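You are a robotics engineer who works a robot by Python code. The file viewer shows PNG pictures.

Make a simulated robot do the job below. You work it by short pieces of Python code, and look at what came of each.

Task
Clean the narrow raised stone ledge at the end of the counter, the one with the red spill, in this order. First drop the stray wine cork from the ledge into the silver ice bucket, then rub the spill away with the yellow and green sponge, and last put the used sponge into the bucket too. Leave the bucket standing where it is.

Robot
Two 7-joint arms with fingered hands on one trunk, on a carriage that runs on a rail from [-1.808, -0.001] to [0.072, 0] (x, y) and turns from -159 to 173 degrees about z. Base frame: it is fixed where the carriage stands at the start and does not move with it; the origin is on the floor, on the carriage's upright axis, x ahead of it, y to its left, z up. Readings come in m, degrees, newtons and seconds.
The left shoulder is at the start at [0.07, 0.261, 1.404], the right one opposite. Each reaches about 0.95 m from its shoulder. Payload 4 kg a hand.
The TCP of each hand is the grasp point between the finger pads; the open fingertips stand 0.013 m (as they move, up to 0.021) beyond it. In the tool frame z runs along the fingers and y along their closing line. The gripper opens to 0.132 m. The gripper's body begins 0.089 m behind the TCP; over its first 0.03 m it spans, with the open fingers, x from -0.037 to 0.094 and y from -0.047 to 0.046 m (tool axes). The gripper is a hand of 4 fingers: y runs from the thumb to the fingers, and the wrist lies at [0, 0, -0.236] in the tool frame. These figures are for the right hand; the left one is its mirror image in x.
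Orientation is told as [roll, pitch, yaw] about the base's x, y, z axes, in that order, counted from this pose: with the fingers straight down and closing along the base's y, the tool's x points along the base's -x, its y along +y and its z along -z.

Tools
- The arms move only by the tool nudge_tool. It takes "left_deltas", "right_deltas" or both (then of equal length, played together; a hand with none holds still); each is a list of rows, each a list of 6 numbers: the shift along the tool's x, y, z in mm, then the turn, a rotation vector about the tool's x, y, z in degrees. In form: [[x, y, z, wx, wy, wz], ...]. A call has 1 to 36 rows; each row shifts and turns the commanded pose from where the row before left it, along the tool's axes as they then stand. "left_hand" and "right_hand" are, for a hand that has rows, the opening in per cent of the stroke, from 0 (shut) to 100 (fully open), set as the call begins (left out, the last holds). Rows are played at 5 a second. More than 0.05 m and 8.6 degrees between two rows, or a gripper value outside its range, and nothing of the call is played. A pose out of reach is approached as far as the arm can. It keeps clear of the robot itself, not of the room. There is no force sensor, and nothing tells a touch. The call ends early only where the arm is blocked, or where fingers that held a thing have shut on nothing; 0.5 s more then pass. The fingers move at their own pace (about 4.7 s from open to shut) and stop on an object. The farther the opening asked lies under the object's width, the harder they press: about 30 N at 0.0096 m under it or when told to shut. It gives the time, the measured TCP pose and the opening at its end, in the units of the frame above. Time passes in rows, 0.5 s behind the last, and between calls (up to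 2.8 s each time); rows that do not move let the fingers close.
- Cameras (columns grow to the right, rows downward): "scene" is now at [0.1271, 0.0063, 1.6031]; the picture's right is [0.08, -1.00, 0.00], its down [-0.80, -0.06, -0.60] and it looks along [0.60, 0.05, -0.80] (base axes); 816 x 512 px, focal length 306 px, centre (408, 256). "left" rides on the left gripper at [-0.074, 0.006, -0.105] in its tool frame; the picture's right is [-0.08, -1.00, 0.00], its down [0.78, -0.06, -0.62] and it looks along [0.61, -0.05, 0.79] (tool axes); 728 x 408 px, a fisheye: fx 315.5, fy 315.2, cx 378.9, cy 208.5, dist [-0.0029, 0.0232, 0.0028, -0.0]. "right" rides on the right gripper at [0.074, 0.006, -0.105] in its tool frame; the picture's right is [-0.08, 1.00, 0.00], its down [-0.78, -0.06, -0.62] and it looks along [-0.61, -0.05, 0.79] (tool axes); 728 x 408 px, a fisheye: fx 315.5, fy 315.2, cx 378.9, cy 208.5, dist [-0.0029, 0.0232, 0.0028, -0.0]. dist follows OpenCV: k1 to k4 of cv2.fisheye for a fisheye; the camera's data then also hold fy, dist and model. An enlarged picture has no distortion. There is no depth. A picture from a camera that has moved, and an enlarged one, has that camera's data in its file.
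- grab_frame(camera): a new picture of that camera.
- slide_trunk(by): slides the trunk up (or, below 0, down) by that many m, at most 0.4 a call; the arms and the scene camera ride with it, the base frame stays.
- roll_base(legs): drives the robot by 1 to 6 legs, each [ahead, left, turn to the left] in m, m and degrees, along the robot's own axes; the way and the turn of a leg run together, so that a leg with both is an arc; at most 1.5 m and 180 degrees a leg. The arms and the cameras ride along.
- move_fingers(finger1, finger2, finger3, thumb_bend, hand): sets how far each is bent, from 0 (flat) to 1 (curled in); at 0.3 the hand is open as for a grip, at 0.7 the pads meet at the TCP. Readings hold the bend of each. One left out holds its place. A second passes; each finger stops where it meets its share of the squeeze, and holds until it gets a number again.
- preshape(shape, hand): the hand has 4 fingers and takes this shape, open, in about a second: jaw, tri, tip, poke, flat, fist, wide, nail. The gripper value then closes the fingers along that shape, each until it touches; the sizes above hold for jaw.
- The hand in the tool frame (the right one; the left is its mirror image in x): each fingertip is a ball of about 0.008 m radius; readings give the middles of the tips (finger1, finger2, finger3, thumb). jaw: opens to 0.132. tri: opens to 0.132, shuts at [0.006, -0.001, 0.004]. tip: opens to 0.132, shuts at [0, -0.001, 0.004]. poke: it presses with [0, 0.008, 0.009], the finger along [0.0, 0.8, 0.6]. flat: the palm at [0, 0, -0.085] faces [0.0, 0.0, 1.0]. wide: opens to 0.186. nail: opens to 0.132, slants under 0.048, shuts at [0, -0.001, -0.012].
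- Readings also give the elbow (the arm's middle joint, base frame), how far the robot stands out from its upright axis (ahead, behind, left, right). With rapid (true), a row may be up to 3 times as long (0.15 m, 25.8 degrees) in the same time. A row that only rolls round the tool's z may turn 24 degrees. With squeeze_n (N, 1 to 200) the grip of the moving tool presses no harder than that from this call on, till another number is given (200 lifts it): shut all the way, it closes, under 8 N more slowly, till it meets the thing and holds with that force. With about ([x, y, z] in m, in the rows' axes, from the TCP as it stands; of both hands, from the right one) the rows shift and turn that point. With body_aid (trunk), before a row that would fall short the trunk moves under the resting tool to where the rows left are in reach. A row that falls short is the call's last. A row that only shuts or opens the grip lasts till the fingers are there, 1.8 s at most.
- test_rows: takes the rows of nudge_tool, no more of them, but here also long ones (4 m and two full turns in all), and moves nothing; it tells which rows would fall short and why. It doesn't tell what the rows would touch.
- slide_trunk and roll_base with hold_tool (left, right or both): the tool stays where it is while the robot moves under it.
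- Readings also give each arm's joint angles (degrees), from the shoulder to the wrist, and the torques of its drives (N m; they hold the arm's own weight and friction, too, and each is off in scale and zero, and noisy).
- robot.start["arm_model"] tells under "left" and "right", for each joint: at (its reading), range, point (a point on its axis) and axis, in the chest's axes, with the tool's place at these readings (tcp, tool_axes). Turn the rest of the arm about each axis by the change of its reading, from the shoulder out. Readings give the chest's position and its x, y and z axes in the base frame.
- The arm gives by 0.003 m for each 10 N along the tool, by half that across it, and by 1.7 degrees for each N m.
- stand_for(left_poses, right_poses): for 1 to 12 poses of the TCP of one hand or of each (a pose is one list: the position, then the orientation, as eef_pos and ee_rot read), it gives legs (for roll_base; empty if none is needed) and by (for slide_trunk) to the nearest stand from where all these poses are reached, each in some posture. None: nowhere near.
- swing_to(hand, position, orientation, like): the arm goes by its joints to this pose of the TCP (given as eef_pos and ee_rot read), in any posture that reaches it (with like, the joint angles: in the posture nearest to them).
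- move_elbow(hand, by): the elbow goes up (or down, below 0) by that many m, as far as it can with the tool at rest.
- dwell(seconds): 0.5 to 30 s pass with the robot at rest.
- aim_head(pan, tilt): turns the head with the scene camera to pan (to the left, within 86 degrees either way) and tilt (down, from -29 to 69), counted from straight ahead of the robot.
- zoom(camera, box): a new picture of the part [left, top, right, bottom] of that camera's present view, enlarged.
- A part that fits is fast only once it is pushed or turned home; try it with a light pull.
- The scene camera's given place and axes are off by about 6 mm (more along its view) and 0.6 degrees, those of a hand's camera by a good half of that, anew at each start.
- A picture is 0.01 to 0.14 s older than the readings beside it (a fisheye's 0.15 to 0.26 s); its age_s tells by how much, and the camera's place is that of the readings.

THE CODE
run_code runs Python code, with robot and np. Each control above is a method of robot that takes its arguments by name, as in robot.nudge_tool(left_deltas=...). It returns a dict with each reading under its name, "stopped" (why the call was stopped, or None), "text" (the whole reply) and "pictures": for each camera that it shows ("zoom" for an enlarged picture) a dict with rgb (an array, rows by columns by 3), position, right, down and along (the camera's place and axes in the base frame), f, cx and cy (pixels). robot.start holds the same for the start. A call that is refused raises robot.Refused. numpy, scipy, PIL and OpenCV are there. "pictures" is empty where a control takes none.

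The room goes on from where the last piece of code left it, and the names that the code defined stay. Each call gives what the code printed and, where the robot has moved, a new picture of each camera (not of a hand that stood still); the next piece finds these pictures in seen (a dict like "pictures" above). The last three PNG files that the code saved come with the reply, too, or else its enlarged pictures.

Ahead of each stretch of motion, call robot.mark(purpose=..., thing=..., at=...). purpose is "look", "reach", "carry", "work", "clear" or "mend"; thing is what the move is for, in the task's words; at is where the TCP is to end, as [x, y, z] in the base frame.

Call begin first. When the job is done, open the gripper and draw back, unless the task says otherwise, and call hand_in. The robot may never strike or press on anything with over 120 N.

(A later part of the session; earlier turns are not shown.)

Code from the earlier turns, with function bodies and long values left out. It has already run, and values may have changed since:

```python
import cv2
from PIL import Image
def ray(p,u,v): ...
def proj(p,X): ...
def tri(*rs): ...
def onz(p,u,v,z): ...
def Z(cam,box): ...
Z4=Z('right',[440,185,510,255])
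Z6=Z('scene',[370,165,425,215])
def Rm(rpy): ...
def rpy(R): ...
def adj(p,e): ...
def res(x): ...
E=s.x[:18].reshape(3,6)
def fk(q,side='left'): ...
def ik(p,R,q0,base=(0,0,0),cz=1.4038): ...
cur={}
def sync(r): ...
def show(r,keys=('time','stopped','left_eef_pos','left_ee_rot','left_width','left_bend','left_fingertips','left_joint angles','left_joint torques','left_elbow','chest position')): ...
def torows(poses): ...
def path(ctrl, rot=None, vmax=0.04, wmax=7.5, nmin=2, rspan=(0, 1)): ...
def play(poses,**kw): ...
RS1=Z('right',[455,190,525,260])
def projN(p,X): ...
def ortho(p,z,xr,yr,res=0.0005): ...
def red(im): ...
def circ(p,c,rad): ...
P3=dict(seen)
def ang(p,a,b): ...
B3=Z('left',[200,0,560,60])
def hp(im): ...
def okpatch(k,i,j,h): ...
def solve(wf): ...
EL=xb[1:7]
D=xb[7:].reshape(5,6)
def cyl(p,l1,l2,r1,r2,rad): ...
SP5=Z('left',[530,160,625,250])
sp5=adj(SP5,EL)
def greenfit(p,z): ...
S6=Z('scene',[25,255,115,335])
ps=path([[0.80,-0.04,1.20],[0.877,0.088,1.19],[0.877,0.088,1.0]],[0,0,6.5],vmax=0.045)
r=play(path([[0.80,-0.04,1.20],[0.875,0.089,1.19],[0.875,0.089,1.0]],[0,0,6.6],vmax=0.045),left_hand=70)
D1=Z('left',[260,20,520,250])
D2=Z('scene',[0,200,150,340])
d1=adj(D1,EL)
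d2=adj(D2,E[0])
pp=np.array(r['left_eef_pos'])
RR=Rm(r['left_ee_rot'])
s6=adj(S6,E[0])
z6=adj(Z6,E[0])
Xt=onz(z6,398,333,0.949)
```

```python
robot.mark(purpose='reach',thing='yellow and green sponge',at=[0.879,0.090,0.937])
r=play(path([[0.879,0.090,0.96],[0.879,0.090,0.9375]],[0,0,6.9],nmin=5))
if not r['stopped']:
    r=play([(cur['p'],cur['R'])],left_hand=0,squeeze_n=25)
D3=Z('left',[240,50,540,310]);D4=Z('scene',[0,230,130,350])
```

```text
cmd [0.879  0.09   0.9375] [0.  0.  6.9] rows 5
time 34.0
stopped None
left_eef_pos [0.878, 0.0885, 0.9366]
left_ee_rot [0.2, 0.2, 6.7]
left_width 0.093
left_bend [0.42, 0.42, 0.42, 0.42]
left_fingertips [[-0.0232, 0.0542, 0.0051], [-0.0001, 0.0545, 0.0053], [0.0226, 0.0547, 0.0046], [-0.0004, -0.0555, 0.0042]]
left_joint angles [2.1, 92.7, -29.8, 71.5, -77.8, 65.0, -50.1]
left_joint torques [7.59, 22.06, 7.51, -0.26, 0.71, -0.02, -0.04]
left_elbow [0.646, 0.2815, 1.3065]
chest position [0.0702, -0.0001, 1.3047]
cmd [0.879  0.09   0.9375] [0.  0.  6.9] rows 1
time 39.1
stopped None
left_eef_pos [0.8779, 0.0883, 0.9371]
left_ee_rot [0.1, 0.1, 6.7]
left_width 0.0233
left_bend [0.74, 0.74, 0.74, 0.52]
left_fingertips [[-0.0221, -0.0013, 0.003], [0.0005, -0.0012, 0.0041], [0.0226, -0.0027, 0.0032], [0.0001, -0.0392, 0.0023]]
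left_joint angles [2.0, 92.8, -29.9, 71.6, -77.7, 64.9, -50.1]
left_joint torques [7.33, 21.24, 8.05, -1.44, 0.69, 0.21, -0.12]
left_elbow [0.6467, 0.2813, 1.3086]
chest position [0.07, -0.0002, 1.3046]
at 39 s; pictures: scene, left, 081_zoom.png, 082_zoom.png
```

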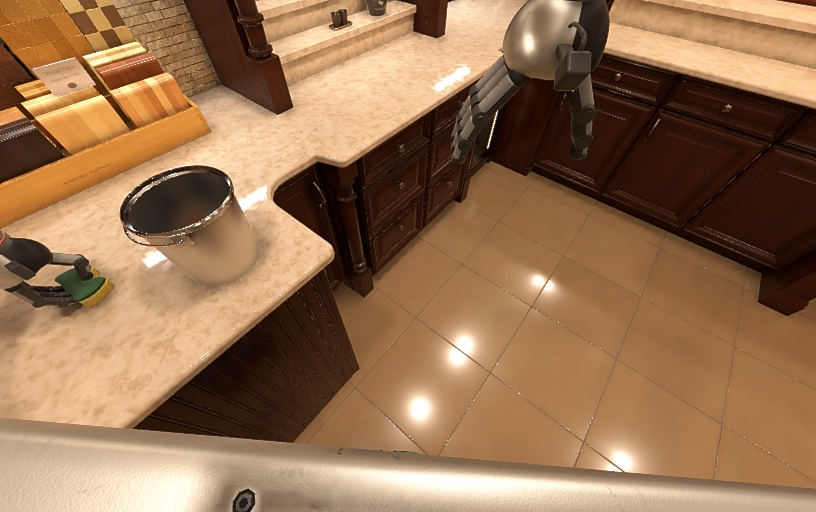

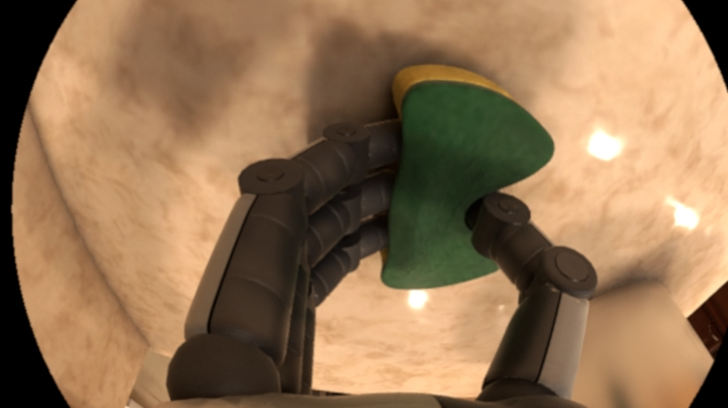

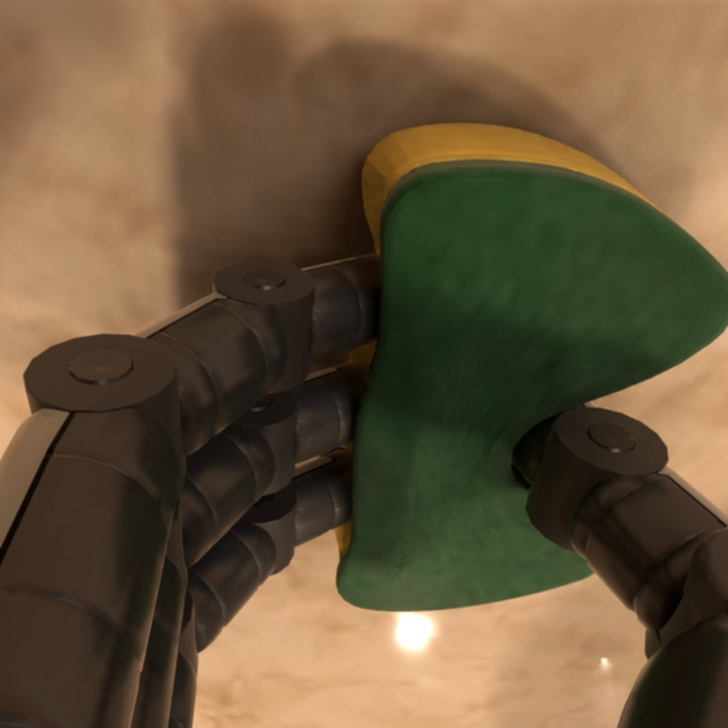

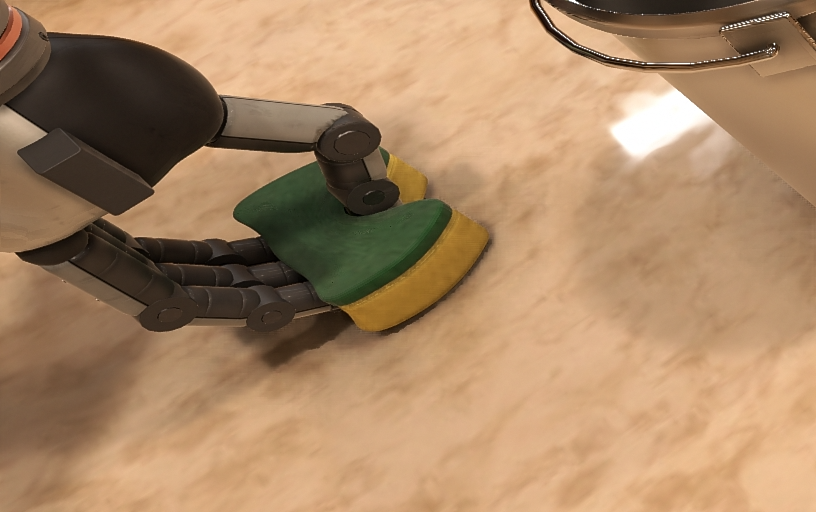

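```python
robot.mark(purpose='carry',thing='yellow and green sponge',at=[0.70,0.40,1.115])
p0,Rr=cur['p'].copy(),cur['R'].copy()
pre=[(p0+[0,0,d],Rr) for d in (0.002,0.008,0.018)]
cur['p']=pre[-1][0]
ps=pre+path([[0.87,0.09,1.22],[0.76,0.22,1.19],[0.70,0.40,1.19],[0.70,0.40,1.115]],[0,0,0],vmax=0.045)
cur['p']=p0
print([p.round(3).tolist() for p,_ in ps])
ex=[(np.array(x),Rm([0,0,0])) for x in ([0.70,0.38,1.085],[0.80,0.38,1.085],[0.80,0.43,1.085],[0.70,0.43,1.085])]
t=robot.test_rows(left_deltas=torows(ps+ex));print(t['text'])
if t['text'].startswith('every row'):
    r=play(ps,left_hand=30)
    G1=Z('left',[240,0,540,300])
```

```text
[[0.879, 0.09, 0.94], [0.879, 0.09, 0.946], [0.879, 0.09, 0.956], [0.878, 0.09, 0.971], [0.877, 0.091, 0.993], [0.874, 0.094, 1.021], [0.868, 0.099, 1.054], [0.859, 0.11, 1.089], [0.845, 0.128, 1.122], [0.826, 0.155, 1.149], [0.804, 0.188, 1.167], [0.782, 0.225, 1.177], [0.762, 0.262, 1.18], [0.744, 0.298, 1.177], [0.728, 0.331, 1.171], [0.715, 0.361, 1.161], [0.706, 0.384, 1.147], [0.701, 0.397, 1.13], [0.7, 0.4, 1.115]]
every row is in reach
left fingertips at the last pose, as now bent (base frame): [[0.724, 0.427, 1.082], [0.701, 0.429, 1.082], [0.678, 0.428, 1.083], [0.701, 0.392, 1.083]]
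cmd [0.7   0.4   1.115] [ 0.  0. -0.] rows 19
time 43.6
stopped None
left_eef_pos [0.7026, 0.4003, 1.1148]
left_ee_rot [0.0, 0.2, -0.2]
left_width 0.0376
left_bend [0.6, 0.59, 0.59, 0.57]
left_fingertips [[-0.0234, 0.0239, 0.0064], [0.0003, 0.0265, 0.0059], [0.0228, 0.0274, 0.0052], [-0.0004, -0.0334, 0.0035]]
left_joint angles [55.9, 144.0, -91.9, 92.5, -61.9, 68.2, -92.5]
left_joint torques [-9.06, 10.34, 8.7, -2.64, 0.8, -0.01, -0.06]
left_elbow [0.3918, 0.4264, 1.4615]
chest position [0.0702, -0.0001, 1.3046]
at 44 s; pictures: scene, left, 086_zoom.png
```

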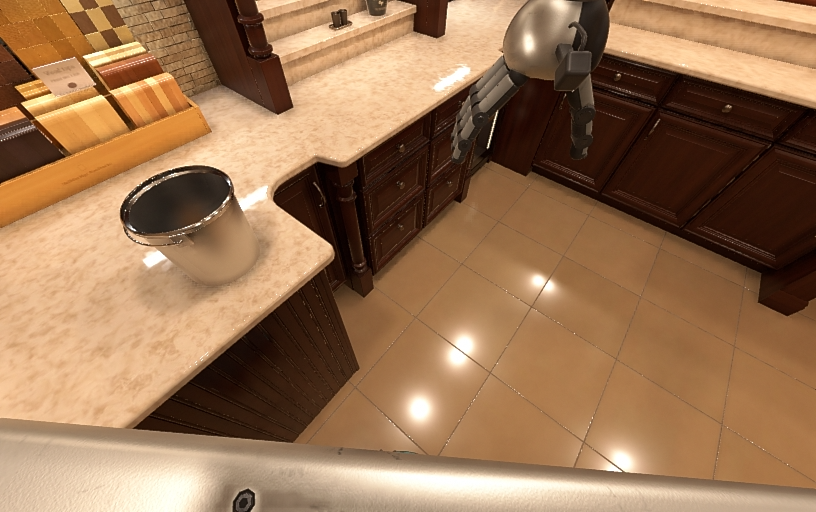

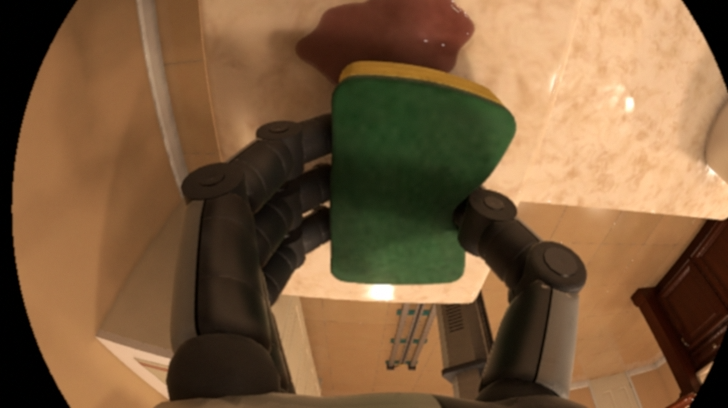

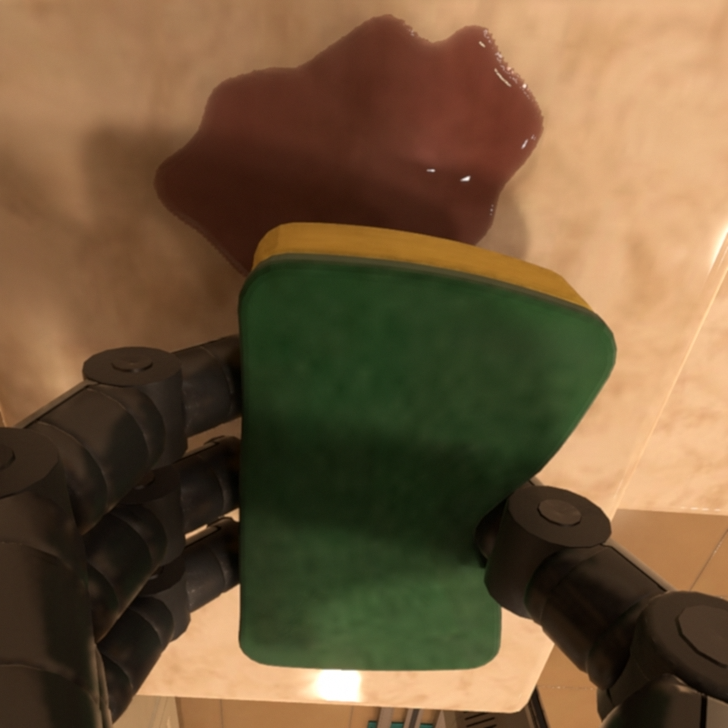

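```python
P8=dict(seen)
for z in (1.064,1.067,1.070):
    im,xs,ys=ortho(adj(G1,EL),z,(0.70,0.82),(0.33,0.47));I,J=np.nonzero(red(im));print(z,xs[I].max().round(4),ys[J].min().round(4),ys[J].max().round(4))
def strokes(pts,z,step=0.018):
    out=[];p=np.array(pts[0],float)
    for q in pts[1:]:
        q=np.array(q,float);n=max(3,int(np.ceil(np.linalg.norm(q-p)/step)))
        for u in np.arange(1,n+1)/n:
            e=0.5-0.5*np.cos(np.pi*u)
            out.append((np.array([p[0]+(q[0]-p[0])*e,p[1]+(q[1]-p[1])*u,z]),Rm([0,0,0])))
        p=q
    return out
zw=1.086
ps=path([[0.70,0.39,1.095],[0.70,0.388,zw]],[0,0,0],nmin=4)+strokes([(0.70,0.388),(0.788,0.386),(0.705,0.409),(0.788,0.43),(0.662,0.43)],zw)
t=robot.test_rows(left_deltas=torows(ps));print(len(ps),t['text'])
if t['text'].startswith('every row'):
    robot.mark(purpose='work',thing='red spill',at=[0.662,0.43,zw])
    r=play(ps)
    G2=Z('left',[250,0,600,200])
```

```text
1.064 0.78 0.3635 0.438
1.067 0.78 0.3645 0.4385
1.07 0.78 0.3655 0.4385
27 every row is in reach
left fingertips at the last pose, as now bent (base frame): [[0.687, 0.454, 1.081], [0.664, 0.456, 1.081], [0.641, 0.457, 1.082], [0.663, 0.397, 1.083]]
cmd [0.662 0.43  1.086] [0. 0. 0.] rows 27
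time 49.4
stopped None
left_eef_pos [0.6631, 0.4287, 1.0877]
left_ee_rot [0.0, 0.1, -0.2]
left_width 0.038
left_bend [0.6, 0.59, 0.59, 0.57]
left_fingertips [[-0.0234, 0.0239, 0.0064], [0.0003, 0.0265, 0.0059], [0.0227, 0.0272, 0.0059], [-0.0004, -0.0334, 0.0035]]
left_joint angles [41.1, 146.6, -105.4, 97.2, -43.6, 49.8, -108.4]
left_joint torques [-8.26, 13.01, 4.72, -3.73, 0.43, 0.24, -0.18]
left_elbow [0.3992, 0.3854, 1.5212]
chest position [0.0681, 0.0008, 1.3034]
at 50 s; pictures: scene, left, 090_zoom.png
```

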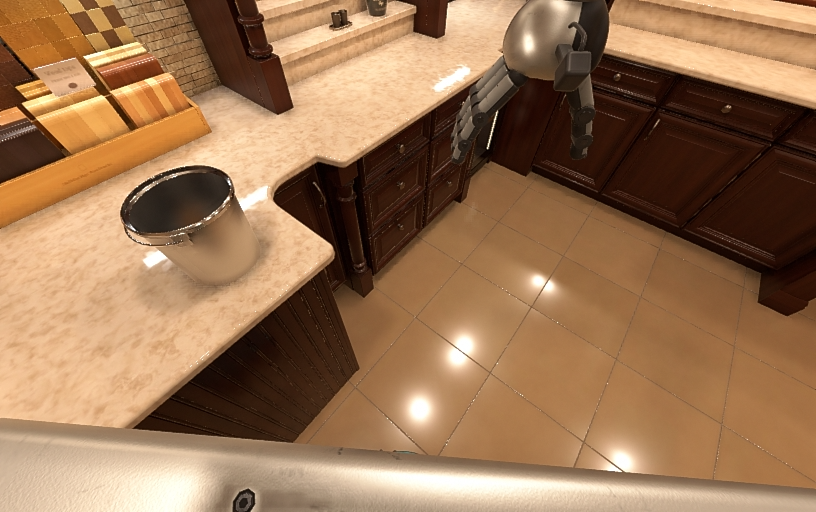

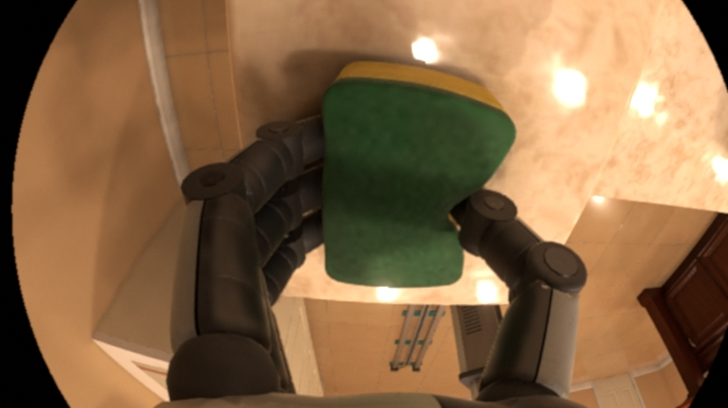

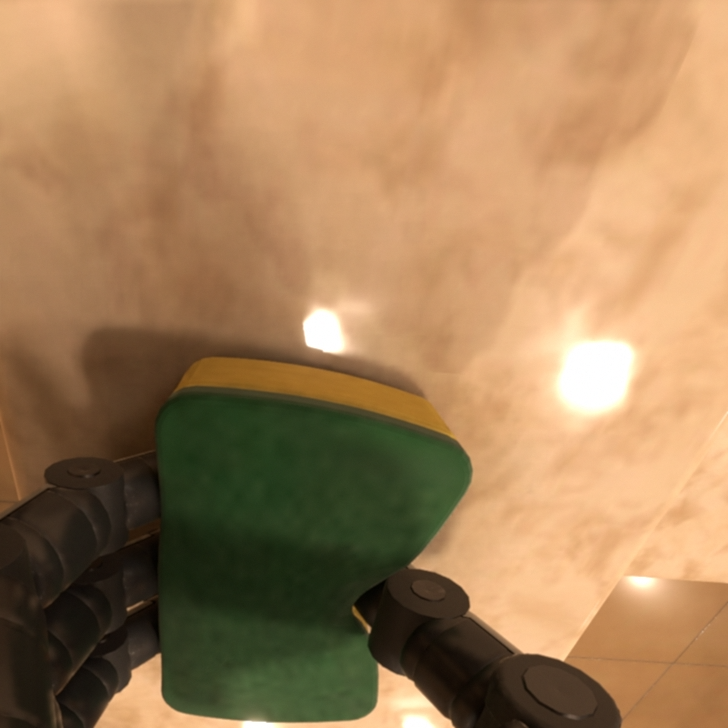

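```python
P9=dict(seen)
G3=Z('left',[250,0,600,10])
xr,yr=(0.68,0.86),(0.32,0.49)
ref=ortho(adj(B3,EL+D[4]),1.068,xr,yr,0.0003)[0]
def enh(im):
    f_=cv2.GaussianBlur(im.astype('f4'),(0,0),2);q=f_[...,1]/(f_[...,0]+1);return cv2.cvtColor(np.clip((q-0.66)/0.16*255,0,255).astype('u1'),cv2.COLOR_GRAY2RGB)
now=ortho(adj(G3,EL),1.068,xr,yr,0.0003)[0]
Image.fromarray(np.vstack([np.hstack([ref,now]),np.hstack([enh(ref),enh(now)])])).save('o.png');Image.fromarray(G3['rgb']).save('g3.png')
```

```text
at 50 s; pictures: o.png, g3.png
```

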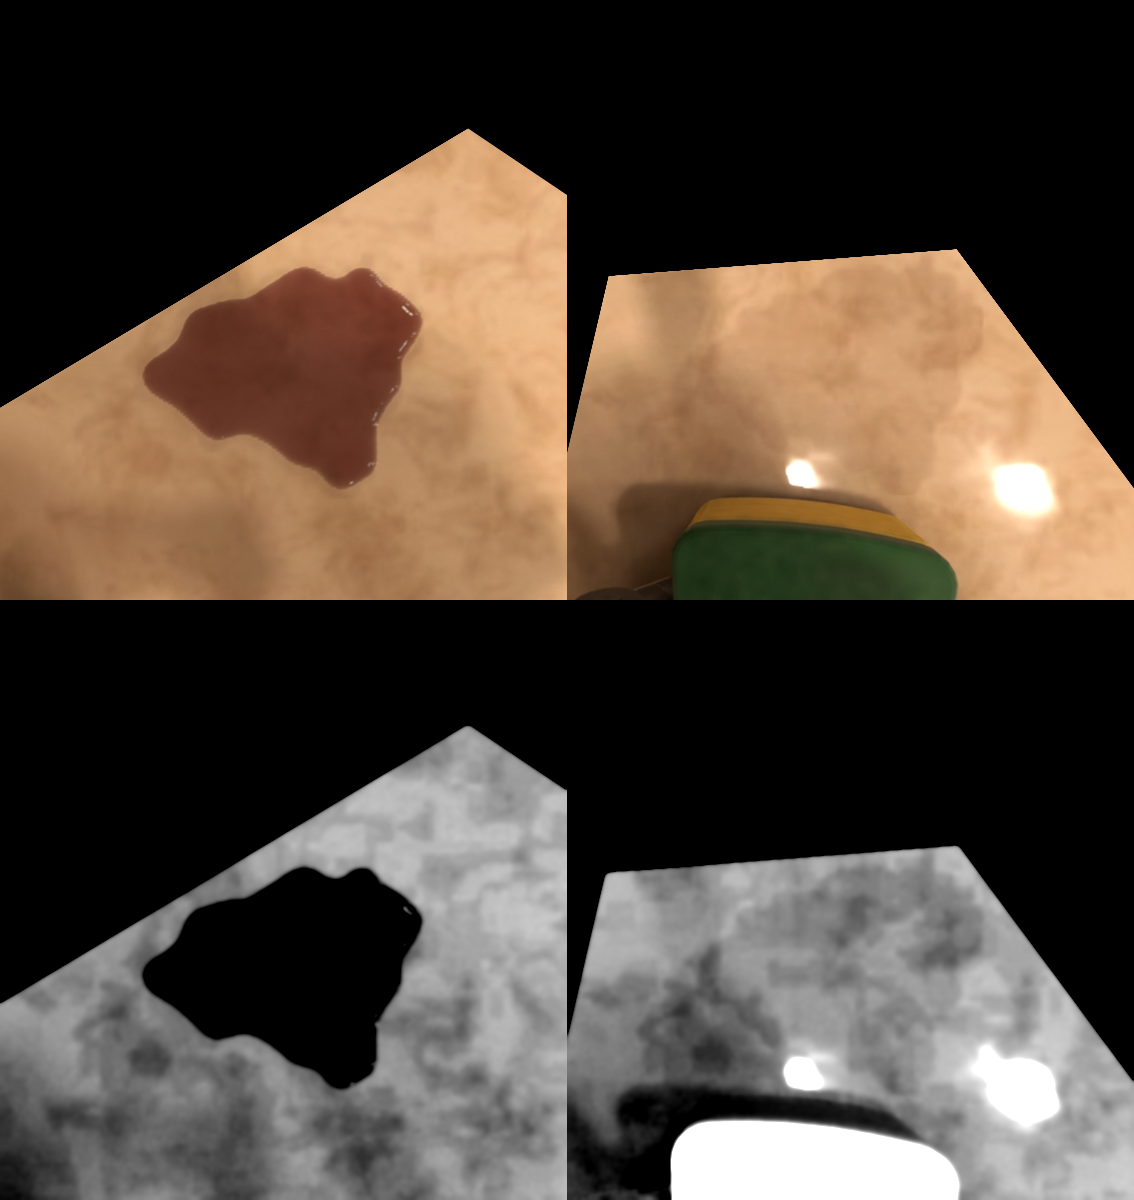

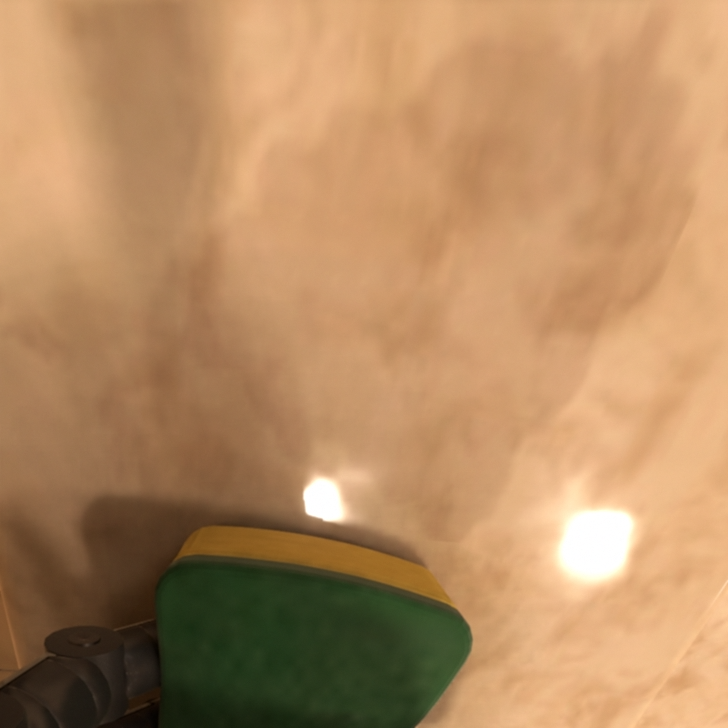

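```python
zw=1.084
ps=strokes([(0.662,0.43),(0.79,0.43),(0.712,0.412),(0.79,0.402),(0.712,0.382),(0.79,0.382),(0.662,0.39)],zw,step=0.018)
t=robot.test_rows(left_deltas=torows(ps));print(len(ps),t['text'])
if t['text'].startswith('every row'):
    robot.mark(purpose='work',thing='red spill',at=[0.662,0.39,zw])
    r=play(ps)
    G4=Z('left',[180,0,560,10])
    now2=ortho(adj(G4,EL),1.068,xr,yr,0.0003)[0]
    Image.fromarray(np.vstack([np.hstack([now,now2]),np.hstack([enh(now),enh(now2)])])).save('o.png');Image.fromarray(G4['rgb']).save('g4.png')
```

```text
36 every row is in reach
left fingertips at the last pose, as now bent (base frame): [[0.686, 0.414, 1.079], [0.663, 0.416, 1.079], [0.64, 0.417, 1.079], [0.663, 0.357, 1.081]]
cmd [0.662 0.39  1.084] [0. 0. 0.] rows 36
time 57.1
stopped None
left_eef_pos [0.6636, 0.387, 1.0851]
left_ee_rot [-0.1, 0.1, -0.2]
left_width 0.0378
left_bend [0.6, 0.59, 0.59, 0.57]
left_fingertips [[-0.0234, 0.0239, 0.0064], [0.0003, 0.0265, 0.0059], [0.0227, 0.0272, 0.0059], [-0.0004, -0.0334, 0.0035]]
left_joint angles [37.6, 146.8, -102.4, 103.3, -44.3, 46.2, -102.9]
left_joint torques [-6.66, 11.89, 3.78, -2.71, 0.33, 0.68, -0.21]
left_elbow [0.4096, 0.3769, 1.5355]
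chest position [0.0692, -0.0007, 1.3056]
at 57 s; pictures: scene, left, o.png, g4.png
```

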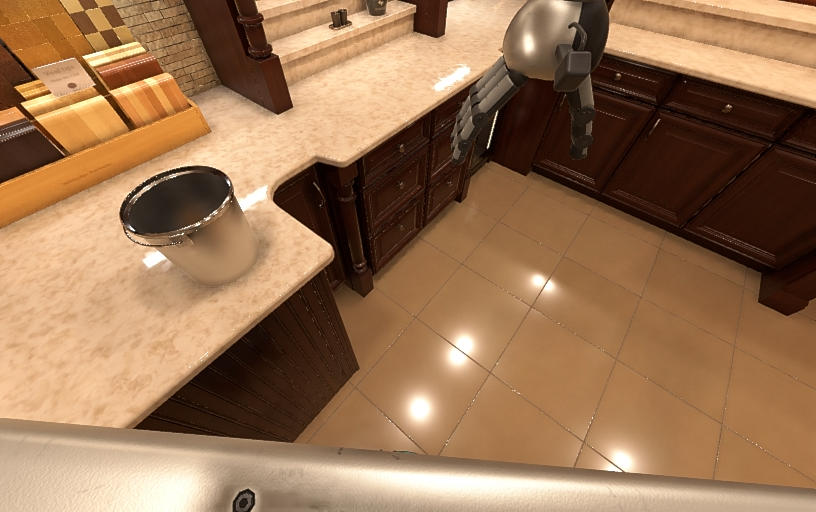

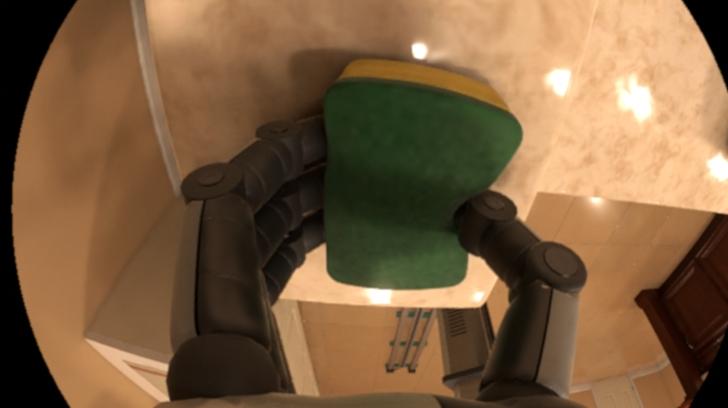

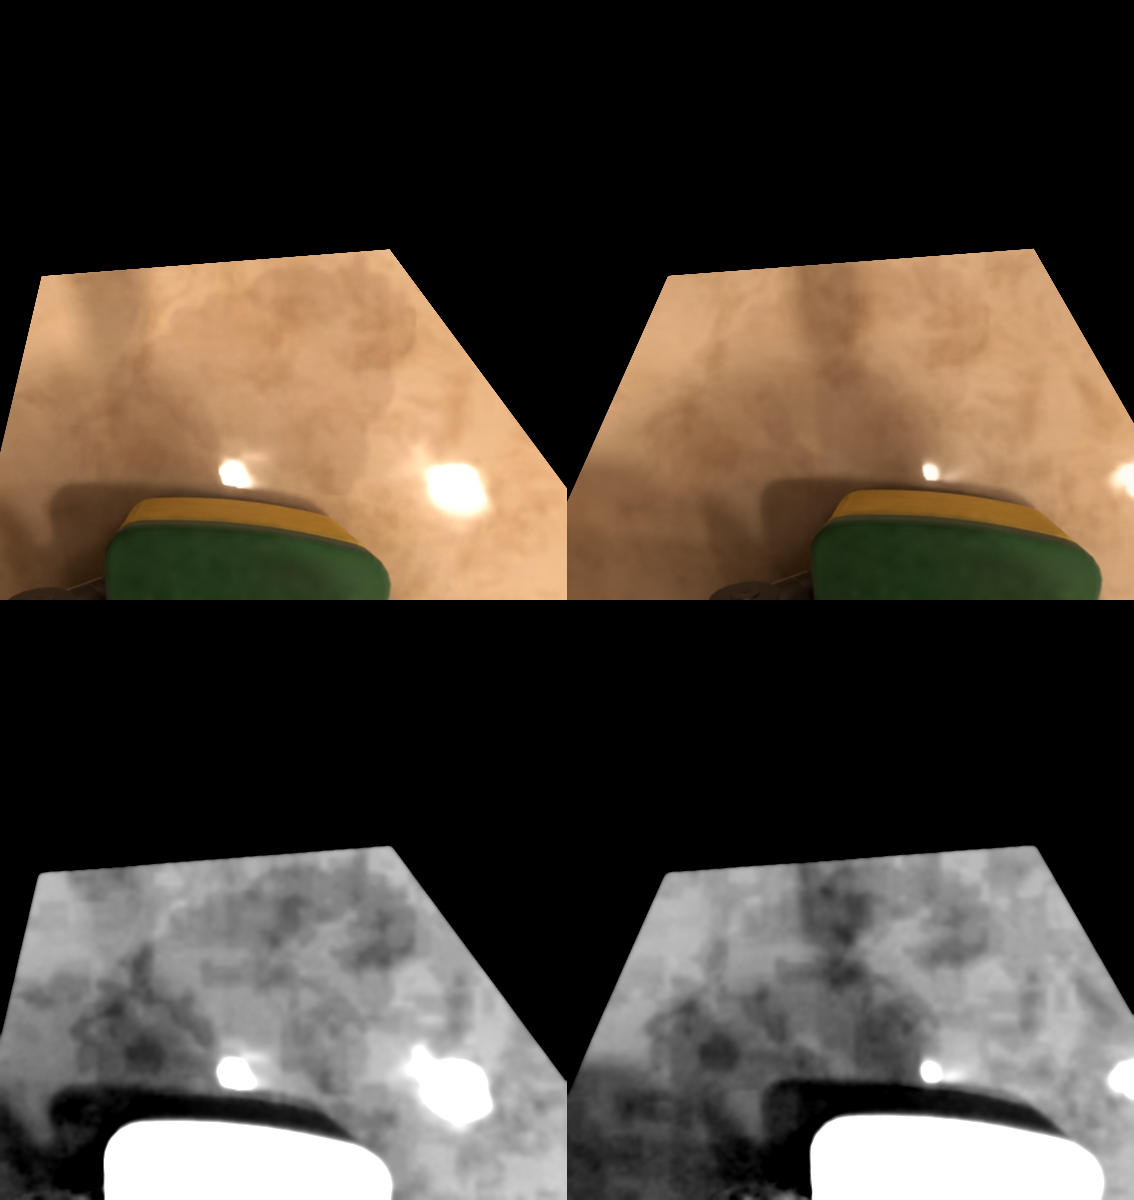

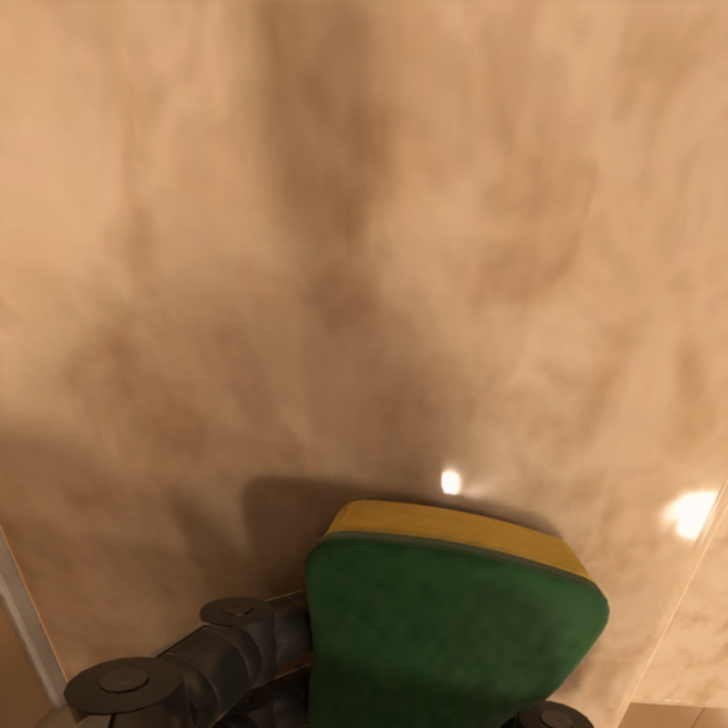

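```python
from scipy import ndimage as ndi
m0=ndi.binary_fill_holes(red(ref));lab,n=ndi.label(m0);m0=lab==1+np.argmax(ndi.sum(m0,lab,range(1,n+1)))
sd=ndi.distance_transform_edt(~m0)-ndi.distance_transform_edt(m0)
II,JJ=np.indices(m0.shape)
secs={'right':(JJ>360)&(II>290)&(II<440),'upperleft':(JJ<225)&(II<350),'lowerleft':(JJ<300)&(II>385)&(II<465)}
def step(im):
    best=None;f_=im.astype(float)
    for di in range(-12,13,2):
        for dj in range(-16,17,2):
            g=np.roll(f_,(-di,-dj),(0,1));v={k:(g[s&(sd<-1)&(sd>-7)].mean(0)/g[s&(sd>1)&(sd<7)].mean(0)).round(3) for k,s in secs.items()}
            sc=sum(x[1] for x in v.values())
            if best is None or sc<best[0]: best=(round(sc,3),di,dj,v)
    return best
for im in (ref,now,now2): print(step(im))
```

```text
(np.float64(1.695), 2, -2, {'right': array([0.778, 0.618, 0.592]), 'upperleft': array([0.68 , 0.522, 0.518]), 'lowerleft': array([0.702, 0.555, 0.556])})
(np.float64(2.929), 12, -4, {'right': array([0.949, 0.935, 0.923]), 'upperleft': array([1.002, 1.003, 1.002]), 'lowerleft': array([1.002, 0.991, 0.986])})
(np.float64(2.913), 12, 2, {'right': array([0.956, 0.943, 0.934]), 'upperleft': array([0.996, 0.996, 0.993]), 'lowerleft': array([0.985, 0.974, 0.973])})
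at 57 s; pictures: none, as the robot has not moved
```

```python
def hp2(im):
    g=np.log(im.astype('f4')[...,1]+5);h=cv2.GaussianBlur(g,(0,0),1.0)-cv2.GaussianBlur(g,(0,0),12);return np.clip(128+h*1800,0,255).astype('u1')[230:520,60:500]
Image.fromarray(cv2.resize(np.vstack([hp2(now),hp2(now2)]),None,fx=2,fy=2)).save('o.png')
```

```text
at 57 s; pictures: o.png
```

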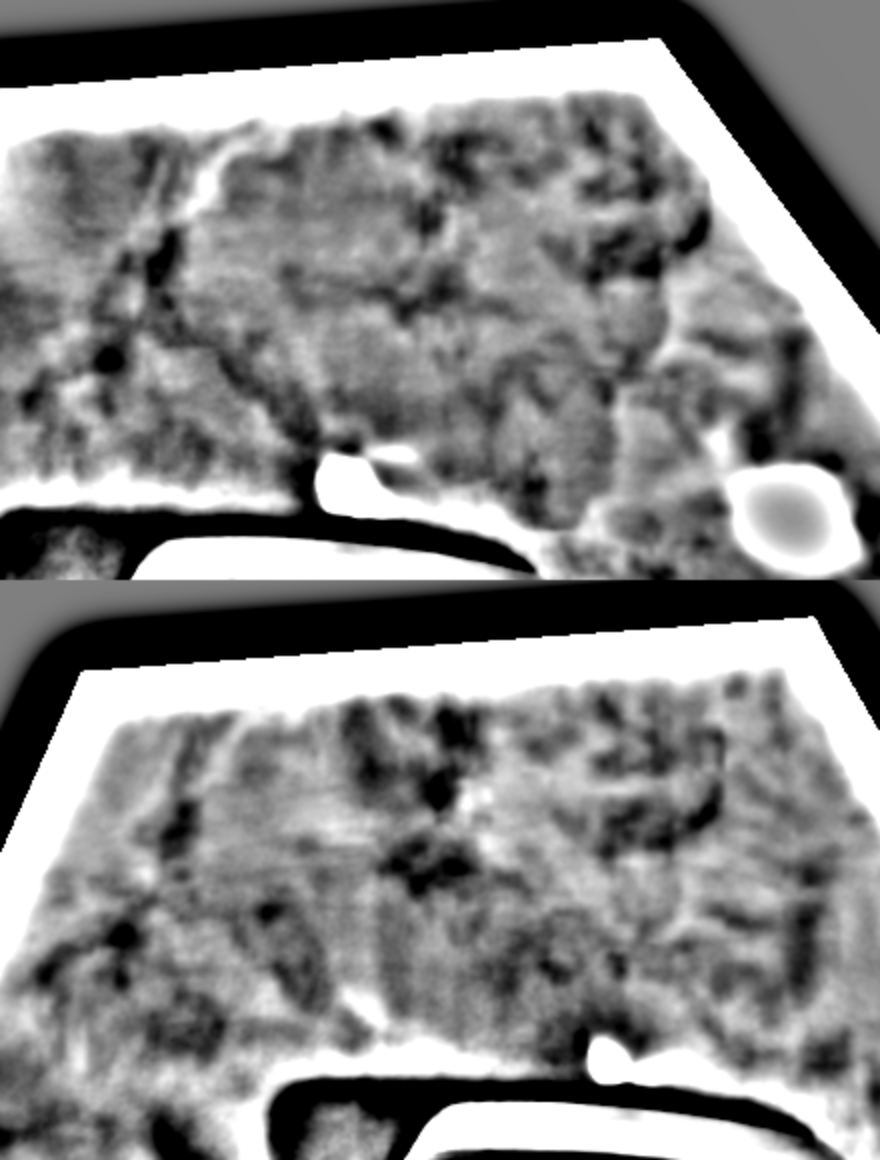

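```python
robot.mark(purpose='carry',thing='used sponge',at=[0.742,-0.16,1.10])
r=play(path([[0.664,0.39,1.14],[0.675,0.345,1.17]],[0,0,0],nmin=5))
G5=Z('left',[150,0,520,10])
now3=ortho(adj(G5,EL),1.068,xr,yr,0.0003)[0]
Image.fromarray(np.vstack([np.hstack([ref,now3]),np.hstack([enh(ref),enh(now3)])])).save('o.png');Image.fromarray(G5['rgb']).save('g5.png')
```

```text
cmd [0.675 0.345 1.17 ] [0. 0. 0.] rows 5
time 58.5
stopped None
left_eef_pos [0.6665, 0.3848, 1.1219]
left_ee_rot [-0.2, 0.2, -0.1]
left_width 0.0378
left_bend [0.6, 0.59, 0.58, 0.57]
left_fingertips [[-0.0234, 0.0239, 0.0064], [0.0003, 0.0265, 0.0059], [0.0227, 0.0272, 0.0059], [-0.0004, -0.0334, 0.0035]]
left_joint angles [-16.1, 146.5, -107.1, 118.2, 39.3, 41.3, -172.5]
left_joint torques [1.65, 16.49, -2.73, -4.21, 0.57, 0.04, -0.08]
left_elbow [0.556, 0.1629, 1.5891]
chest position [0.0692, 0.0006, 1.3045]
at 58 s; pictures: scene, left, o.png, g5.png
```

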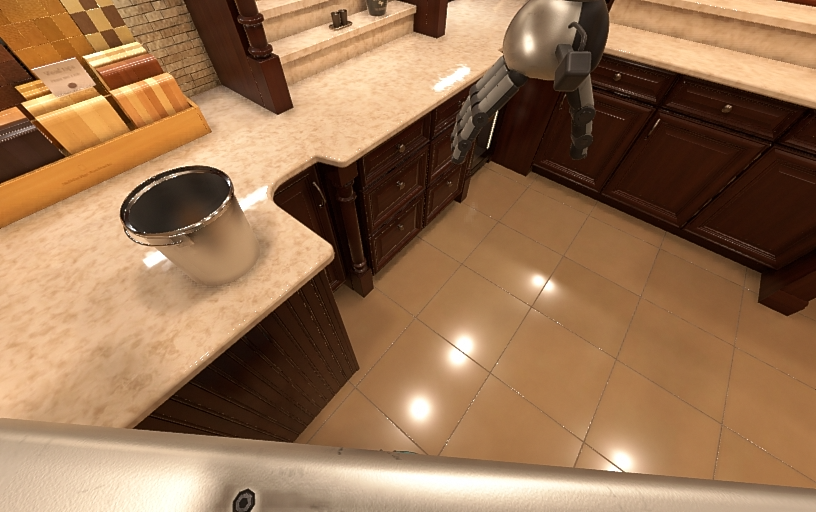

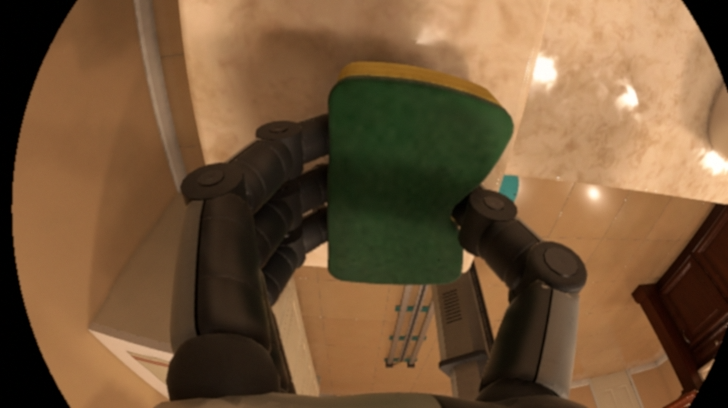

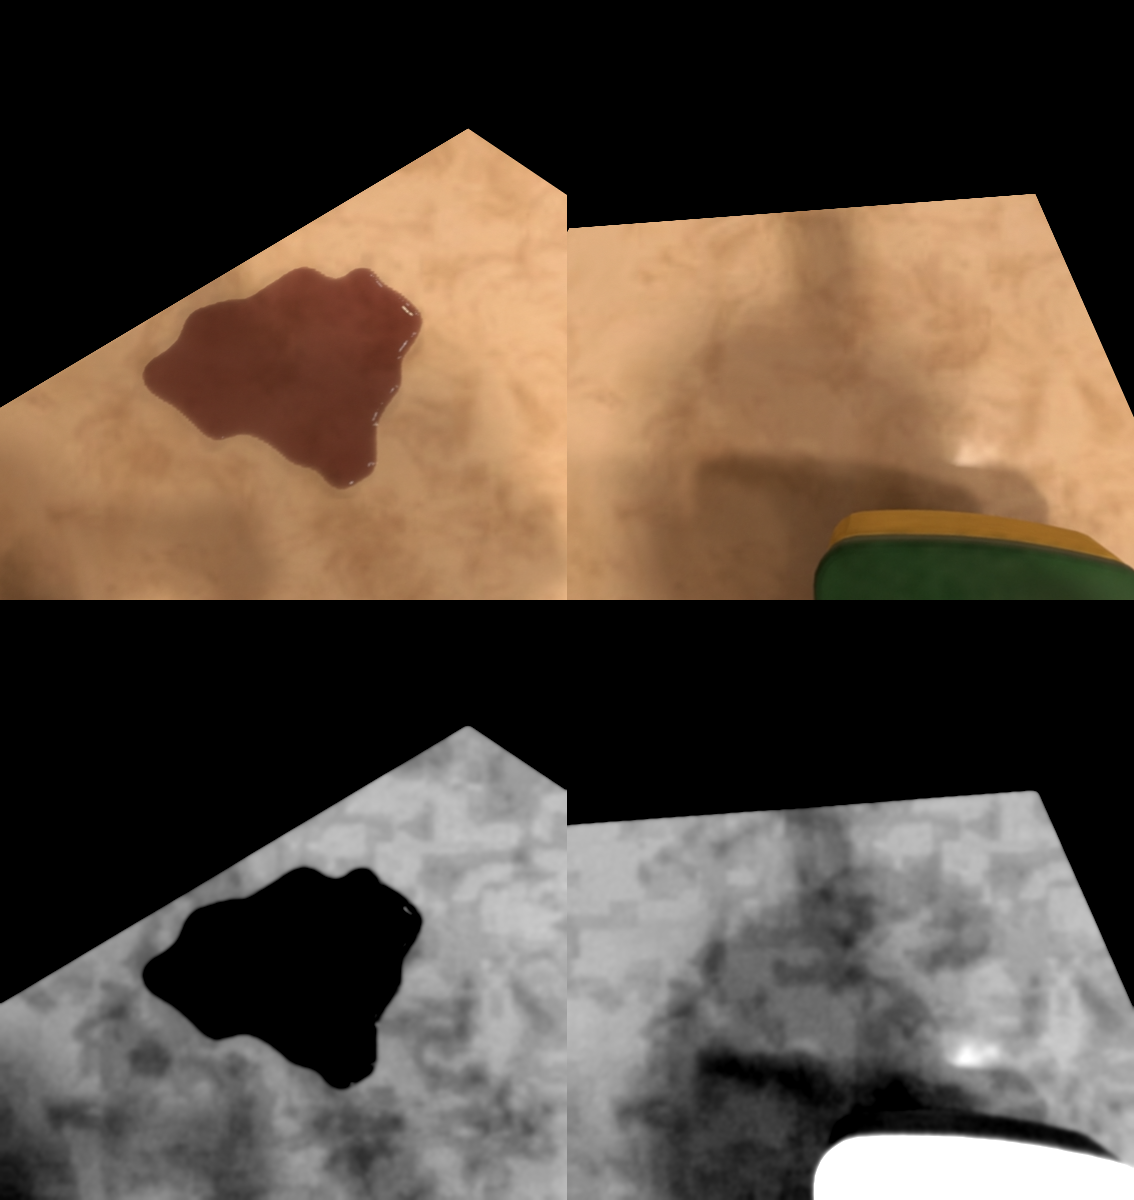

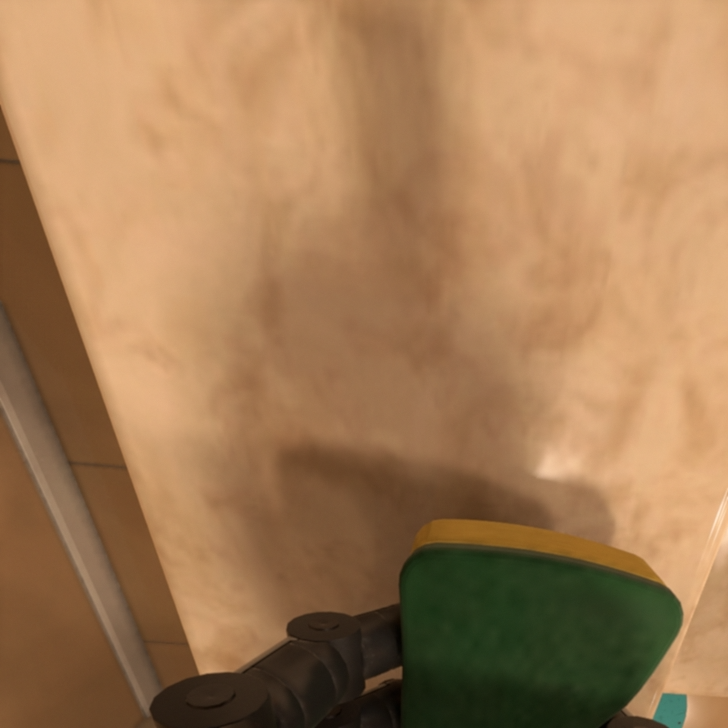

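```python
print(r['text'].split('head pan')[1]);sync(r)
Image.fromarray(cv2.resize(np.vstack([hp2(now2),hp2(now3)]),None,fx=2,fy=2)).save('o.png')
cands={}
for nm,ctrl,yaw in [('a',[[0.71,0.30,1.12],[0.745,0.10,1.20],[0.742,-0.16,1.20],[0.742,-0.16,1.16]],0),('b',[[0.71,0.30,1.12],[0.745,0.10,1.20],[0.742,-0.16,1.20],[0.742,-0.16,1.16]],20),('c',[[0.78,0.32,1.12],[0.80,0.10,1.20],[0.742,-0.16,1.20],[0.742,-0.16,1.16]],20)]:
    ps=path(ctrl,[0,0,yaw],vmax=0.045);cands[nm]=ps
    print(nm,len(ps),robot.test_rows(left_deltas=torows(ps+[(np.array([0.742,-0.16,1.09]),ps[-1][1])]))['text'])
q=np.array(r['left_joint angles'])
for p,R in cands['b']:
    o=ik(p,R,q,(0.07,0,-55.2),1.3045);q=o[0];print(p.round(3),*o)
```

```text
, tilt: [4.6, 53.3]
a 17 left hand would fall short: row 1, 2, 3, 4, 5, 6, 7, 8, 9, 10, 11, 12, 13, 14, 15, 16, 17, 18 (row 1: joint 2, 7 at its end (1 is at the shoulder); short by 0.009 m and 0.0 degrees; another posture of the arm reaches the last pose; with body_aid the robot looks for a place from which the rows are in reach)
left fingertips at the last pose, as now bent (base frame): [[0.766, -0.136, 1.081], [0.743, -0.134, 1.081], [0.72, -0.133, 1.081], [0.743, -0.193, 1.083]]
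b 17 left hand would fall short: row 1, 2, 3, 4, 5, 6, 7, 8, 9, 10, 11, 12, 13, 14, 15, 16, 17, 18 (row 1: joint 2, 7 at its end (1 is at the shoulder); short by 0.009 m and 0.0 degrees; another posture of the arm reaches the last pose; with body_aid the robot looks for a place from which the rows are in reach)
left fingertips at the last pose, as now bent (base frame): [[0.757, -0.13, 1.082], [0.734, -0.136, 1.082], [0.712, -0.143, 1.082], [0.755, -0.191, 1.083]]
c 18 left hand would fall short: row 3, 4, 5, 6, 7, 8, 9, 10, 11, 12, 13, 14, 15, 16, 17, 18, 19 (row 3: joint 2, 7 at its end (1 is at the shoulder); short by 0.028 m and 1.0 degrees; another posture of the arm reaches the last pose; with body_aid the robot looks for a place from which the rows are in reach)
left fingertips at the last pose, as now bent (base frame): [[0.757, -0.129, 1.081], [0.734, -0.135, 1.081], [0.712, -0.142, 1.081], [0.755, -0.191, 1.083]]
[0.673 0.371 1.122] [ -18.  145. -105.  116.   40.   44. -170.] 15.0 [0.57 0.16 1.58]
[0.681 0.351 1.124] [ -23.  145. -103.  116.   44.   47. -170.] 23.3 [0.58 0.14 1.57]
[0.69  0.324 1.129] [ -30.  145. -100.  116.   48.   52. -170.] 36.7 [0.6  0.12 1.56]
[0.698 0.293 1.135] [ -36.  145.  -98.  115.   53.   58. -170.] 55.1 [0.62 0.09 1.54]
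[0.706 0.258 1.142] [ 32. 145. -79. 109. -49.  55. -75.] 0.0 [0.44 0.35 1.55]
[0.713 0.219 1.15 ] [ 28. 144. -73. 110. -47.  55. -69.] 0.0 [0.45 0.33 1.56]
[0.72  0.178 1.158] [ 23. 143. -66. 111. -45.  54. -63.] 0.0 [0.47 0.31 1.57]
[0.725 0.136 1.165] [ 18. 143. -59. 111. -43.  54. -57.] 0.0 [0.49 0.29 1.58]
[0.73  0.092 1.172] [ 12. 143. -52. 111. -41.  54. -52.] 0.0 [0.5  0.26 1.58]
[0.734 0.049 1.177] [  6. 143. -45. 110. -38.  53. -47.] 0.0 [0.52 0.23 1.59]
[0.737 0.007 1.181] [ -0. 144. -38. 108. -35.  53. -42.] 0.0 [0.53 0.2  1.6 ]
[ 0.739 -0.033  1.183] [ -6. 145. -32. 106. -33.  53. -38.] 0.0 [0.54 0.17 1.6 ]
[ 0.74  -0.069  1.184] [-11. 145. -25. 104. -32.  54. -33.] 0.0 [0.56 0.15 1.59]
[ 0.741 -0.102  1.182] [-15. 145. -20. 101. -32.  55. -29.] 0.0 [0.57 0.13 1.59]
[ 0.742 -0.13   1.178] [-19. 145. -15.  98. -32.  56. -25.] 0.0 [0.58 0.11 1.58]
[ 0.742 -0.151  1.171] [-23. 145. -11.  96. -32.  56. -22.] 0.0 [0.59 0.1  1.57]
[ 0.742 -0.16   1.16 ] [-25. 145. -10.  96. -33.  55. -21.] 0.0 [0.59 0.09 1.57]
at 58 s; pictures: scene, o.png
```

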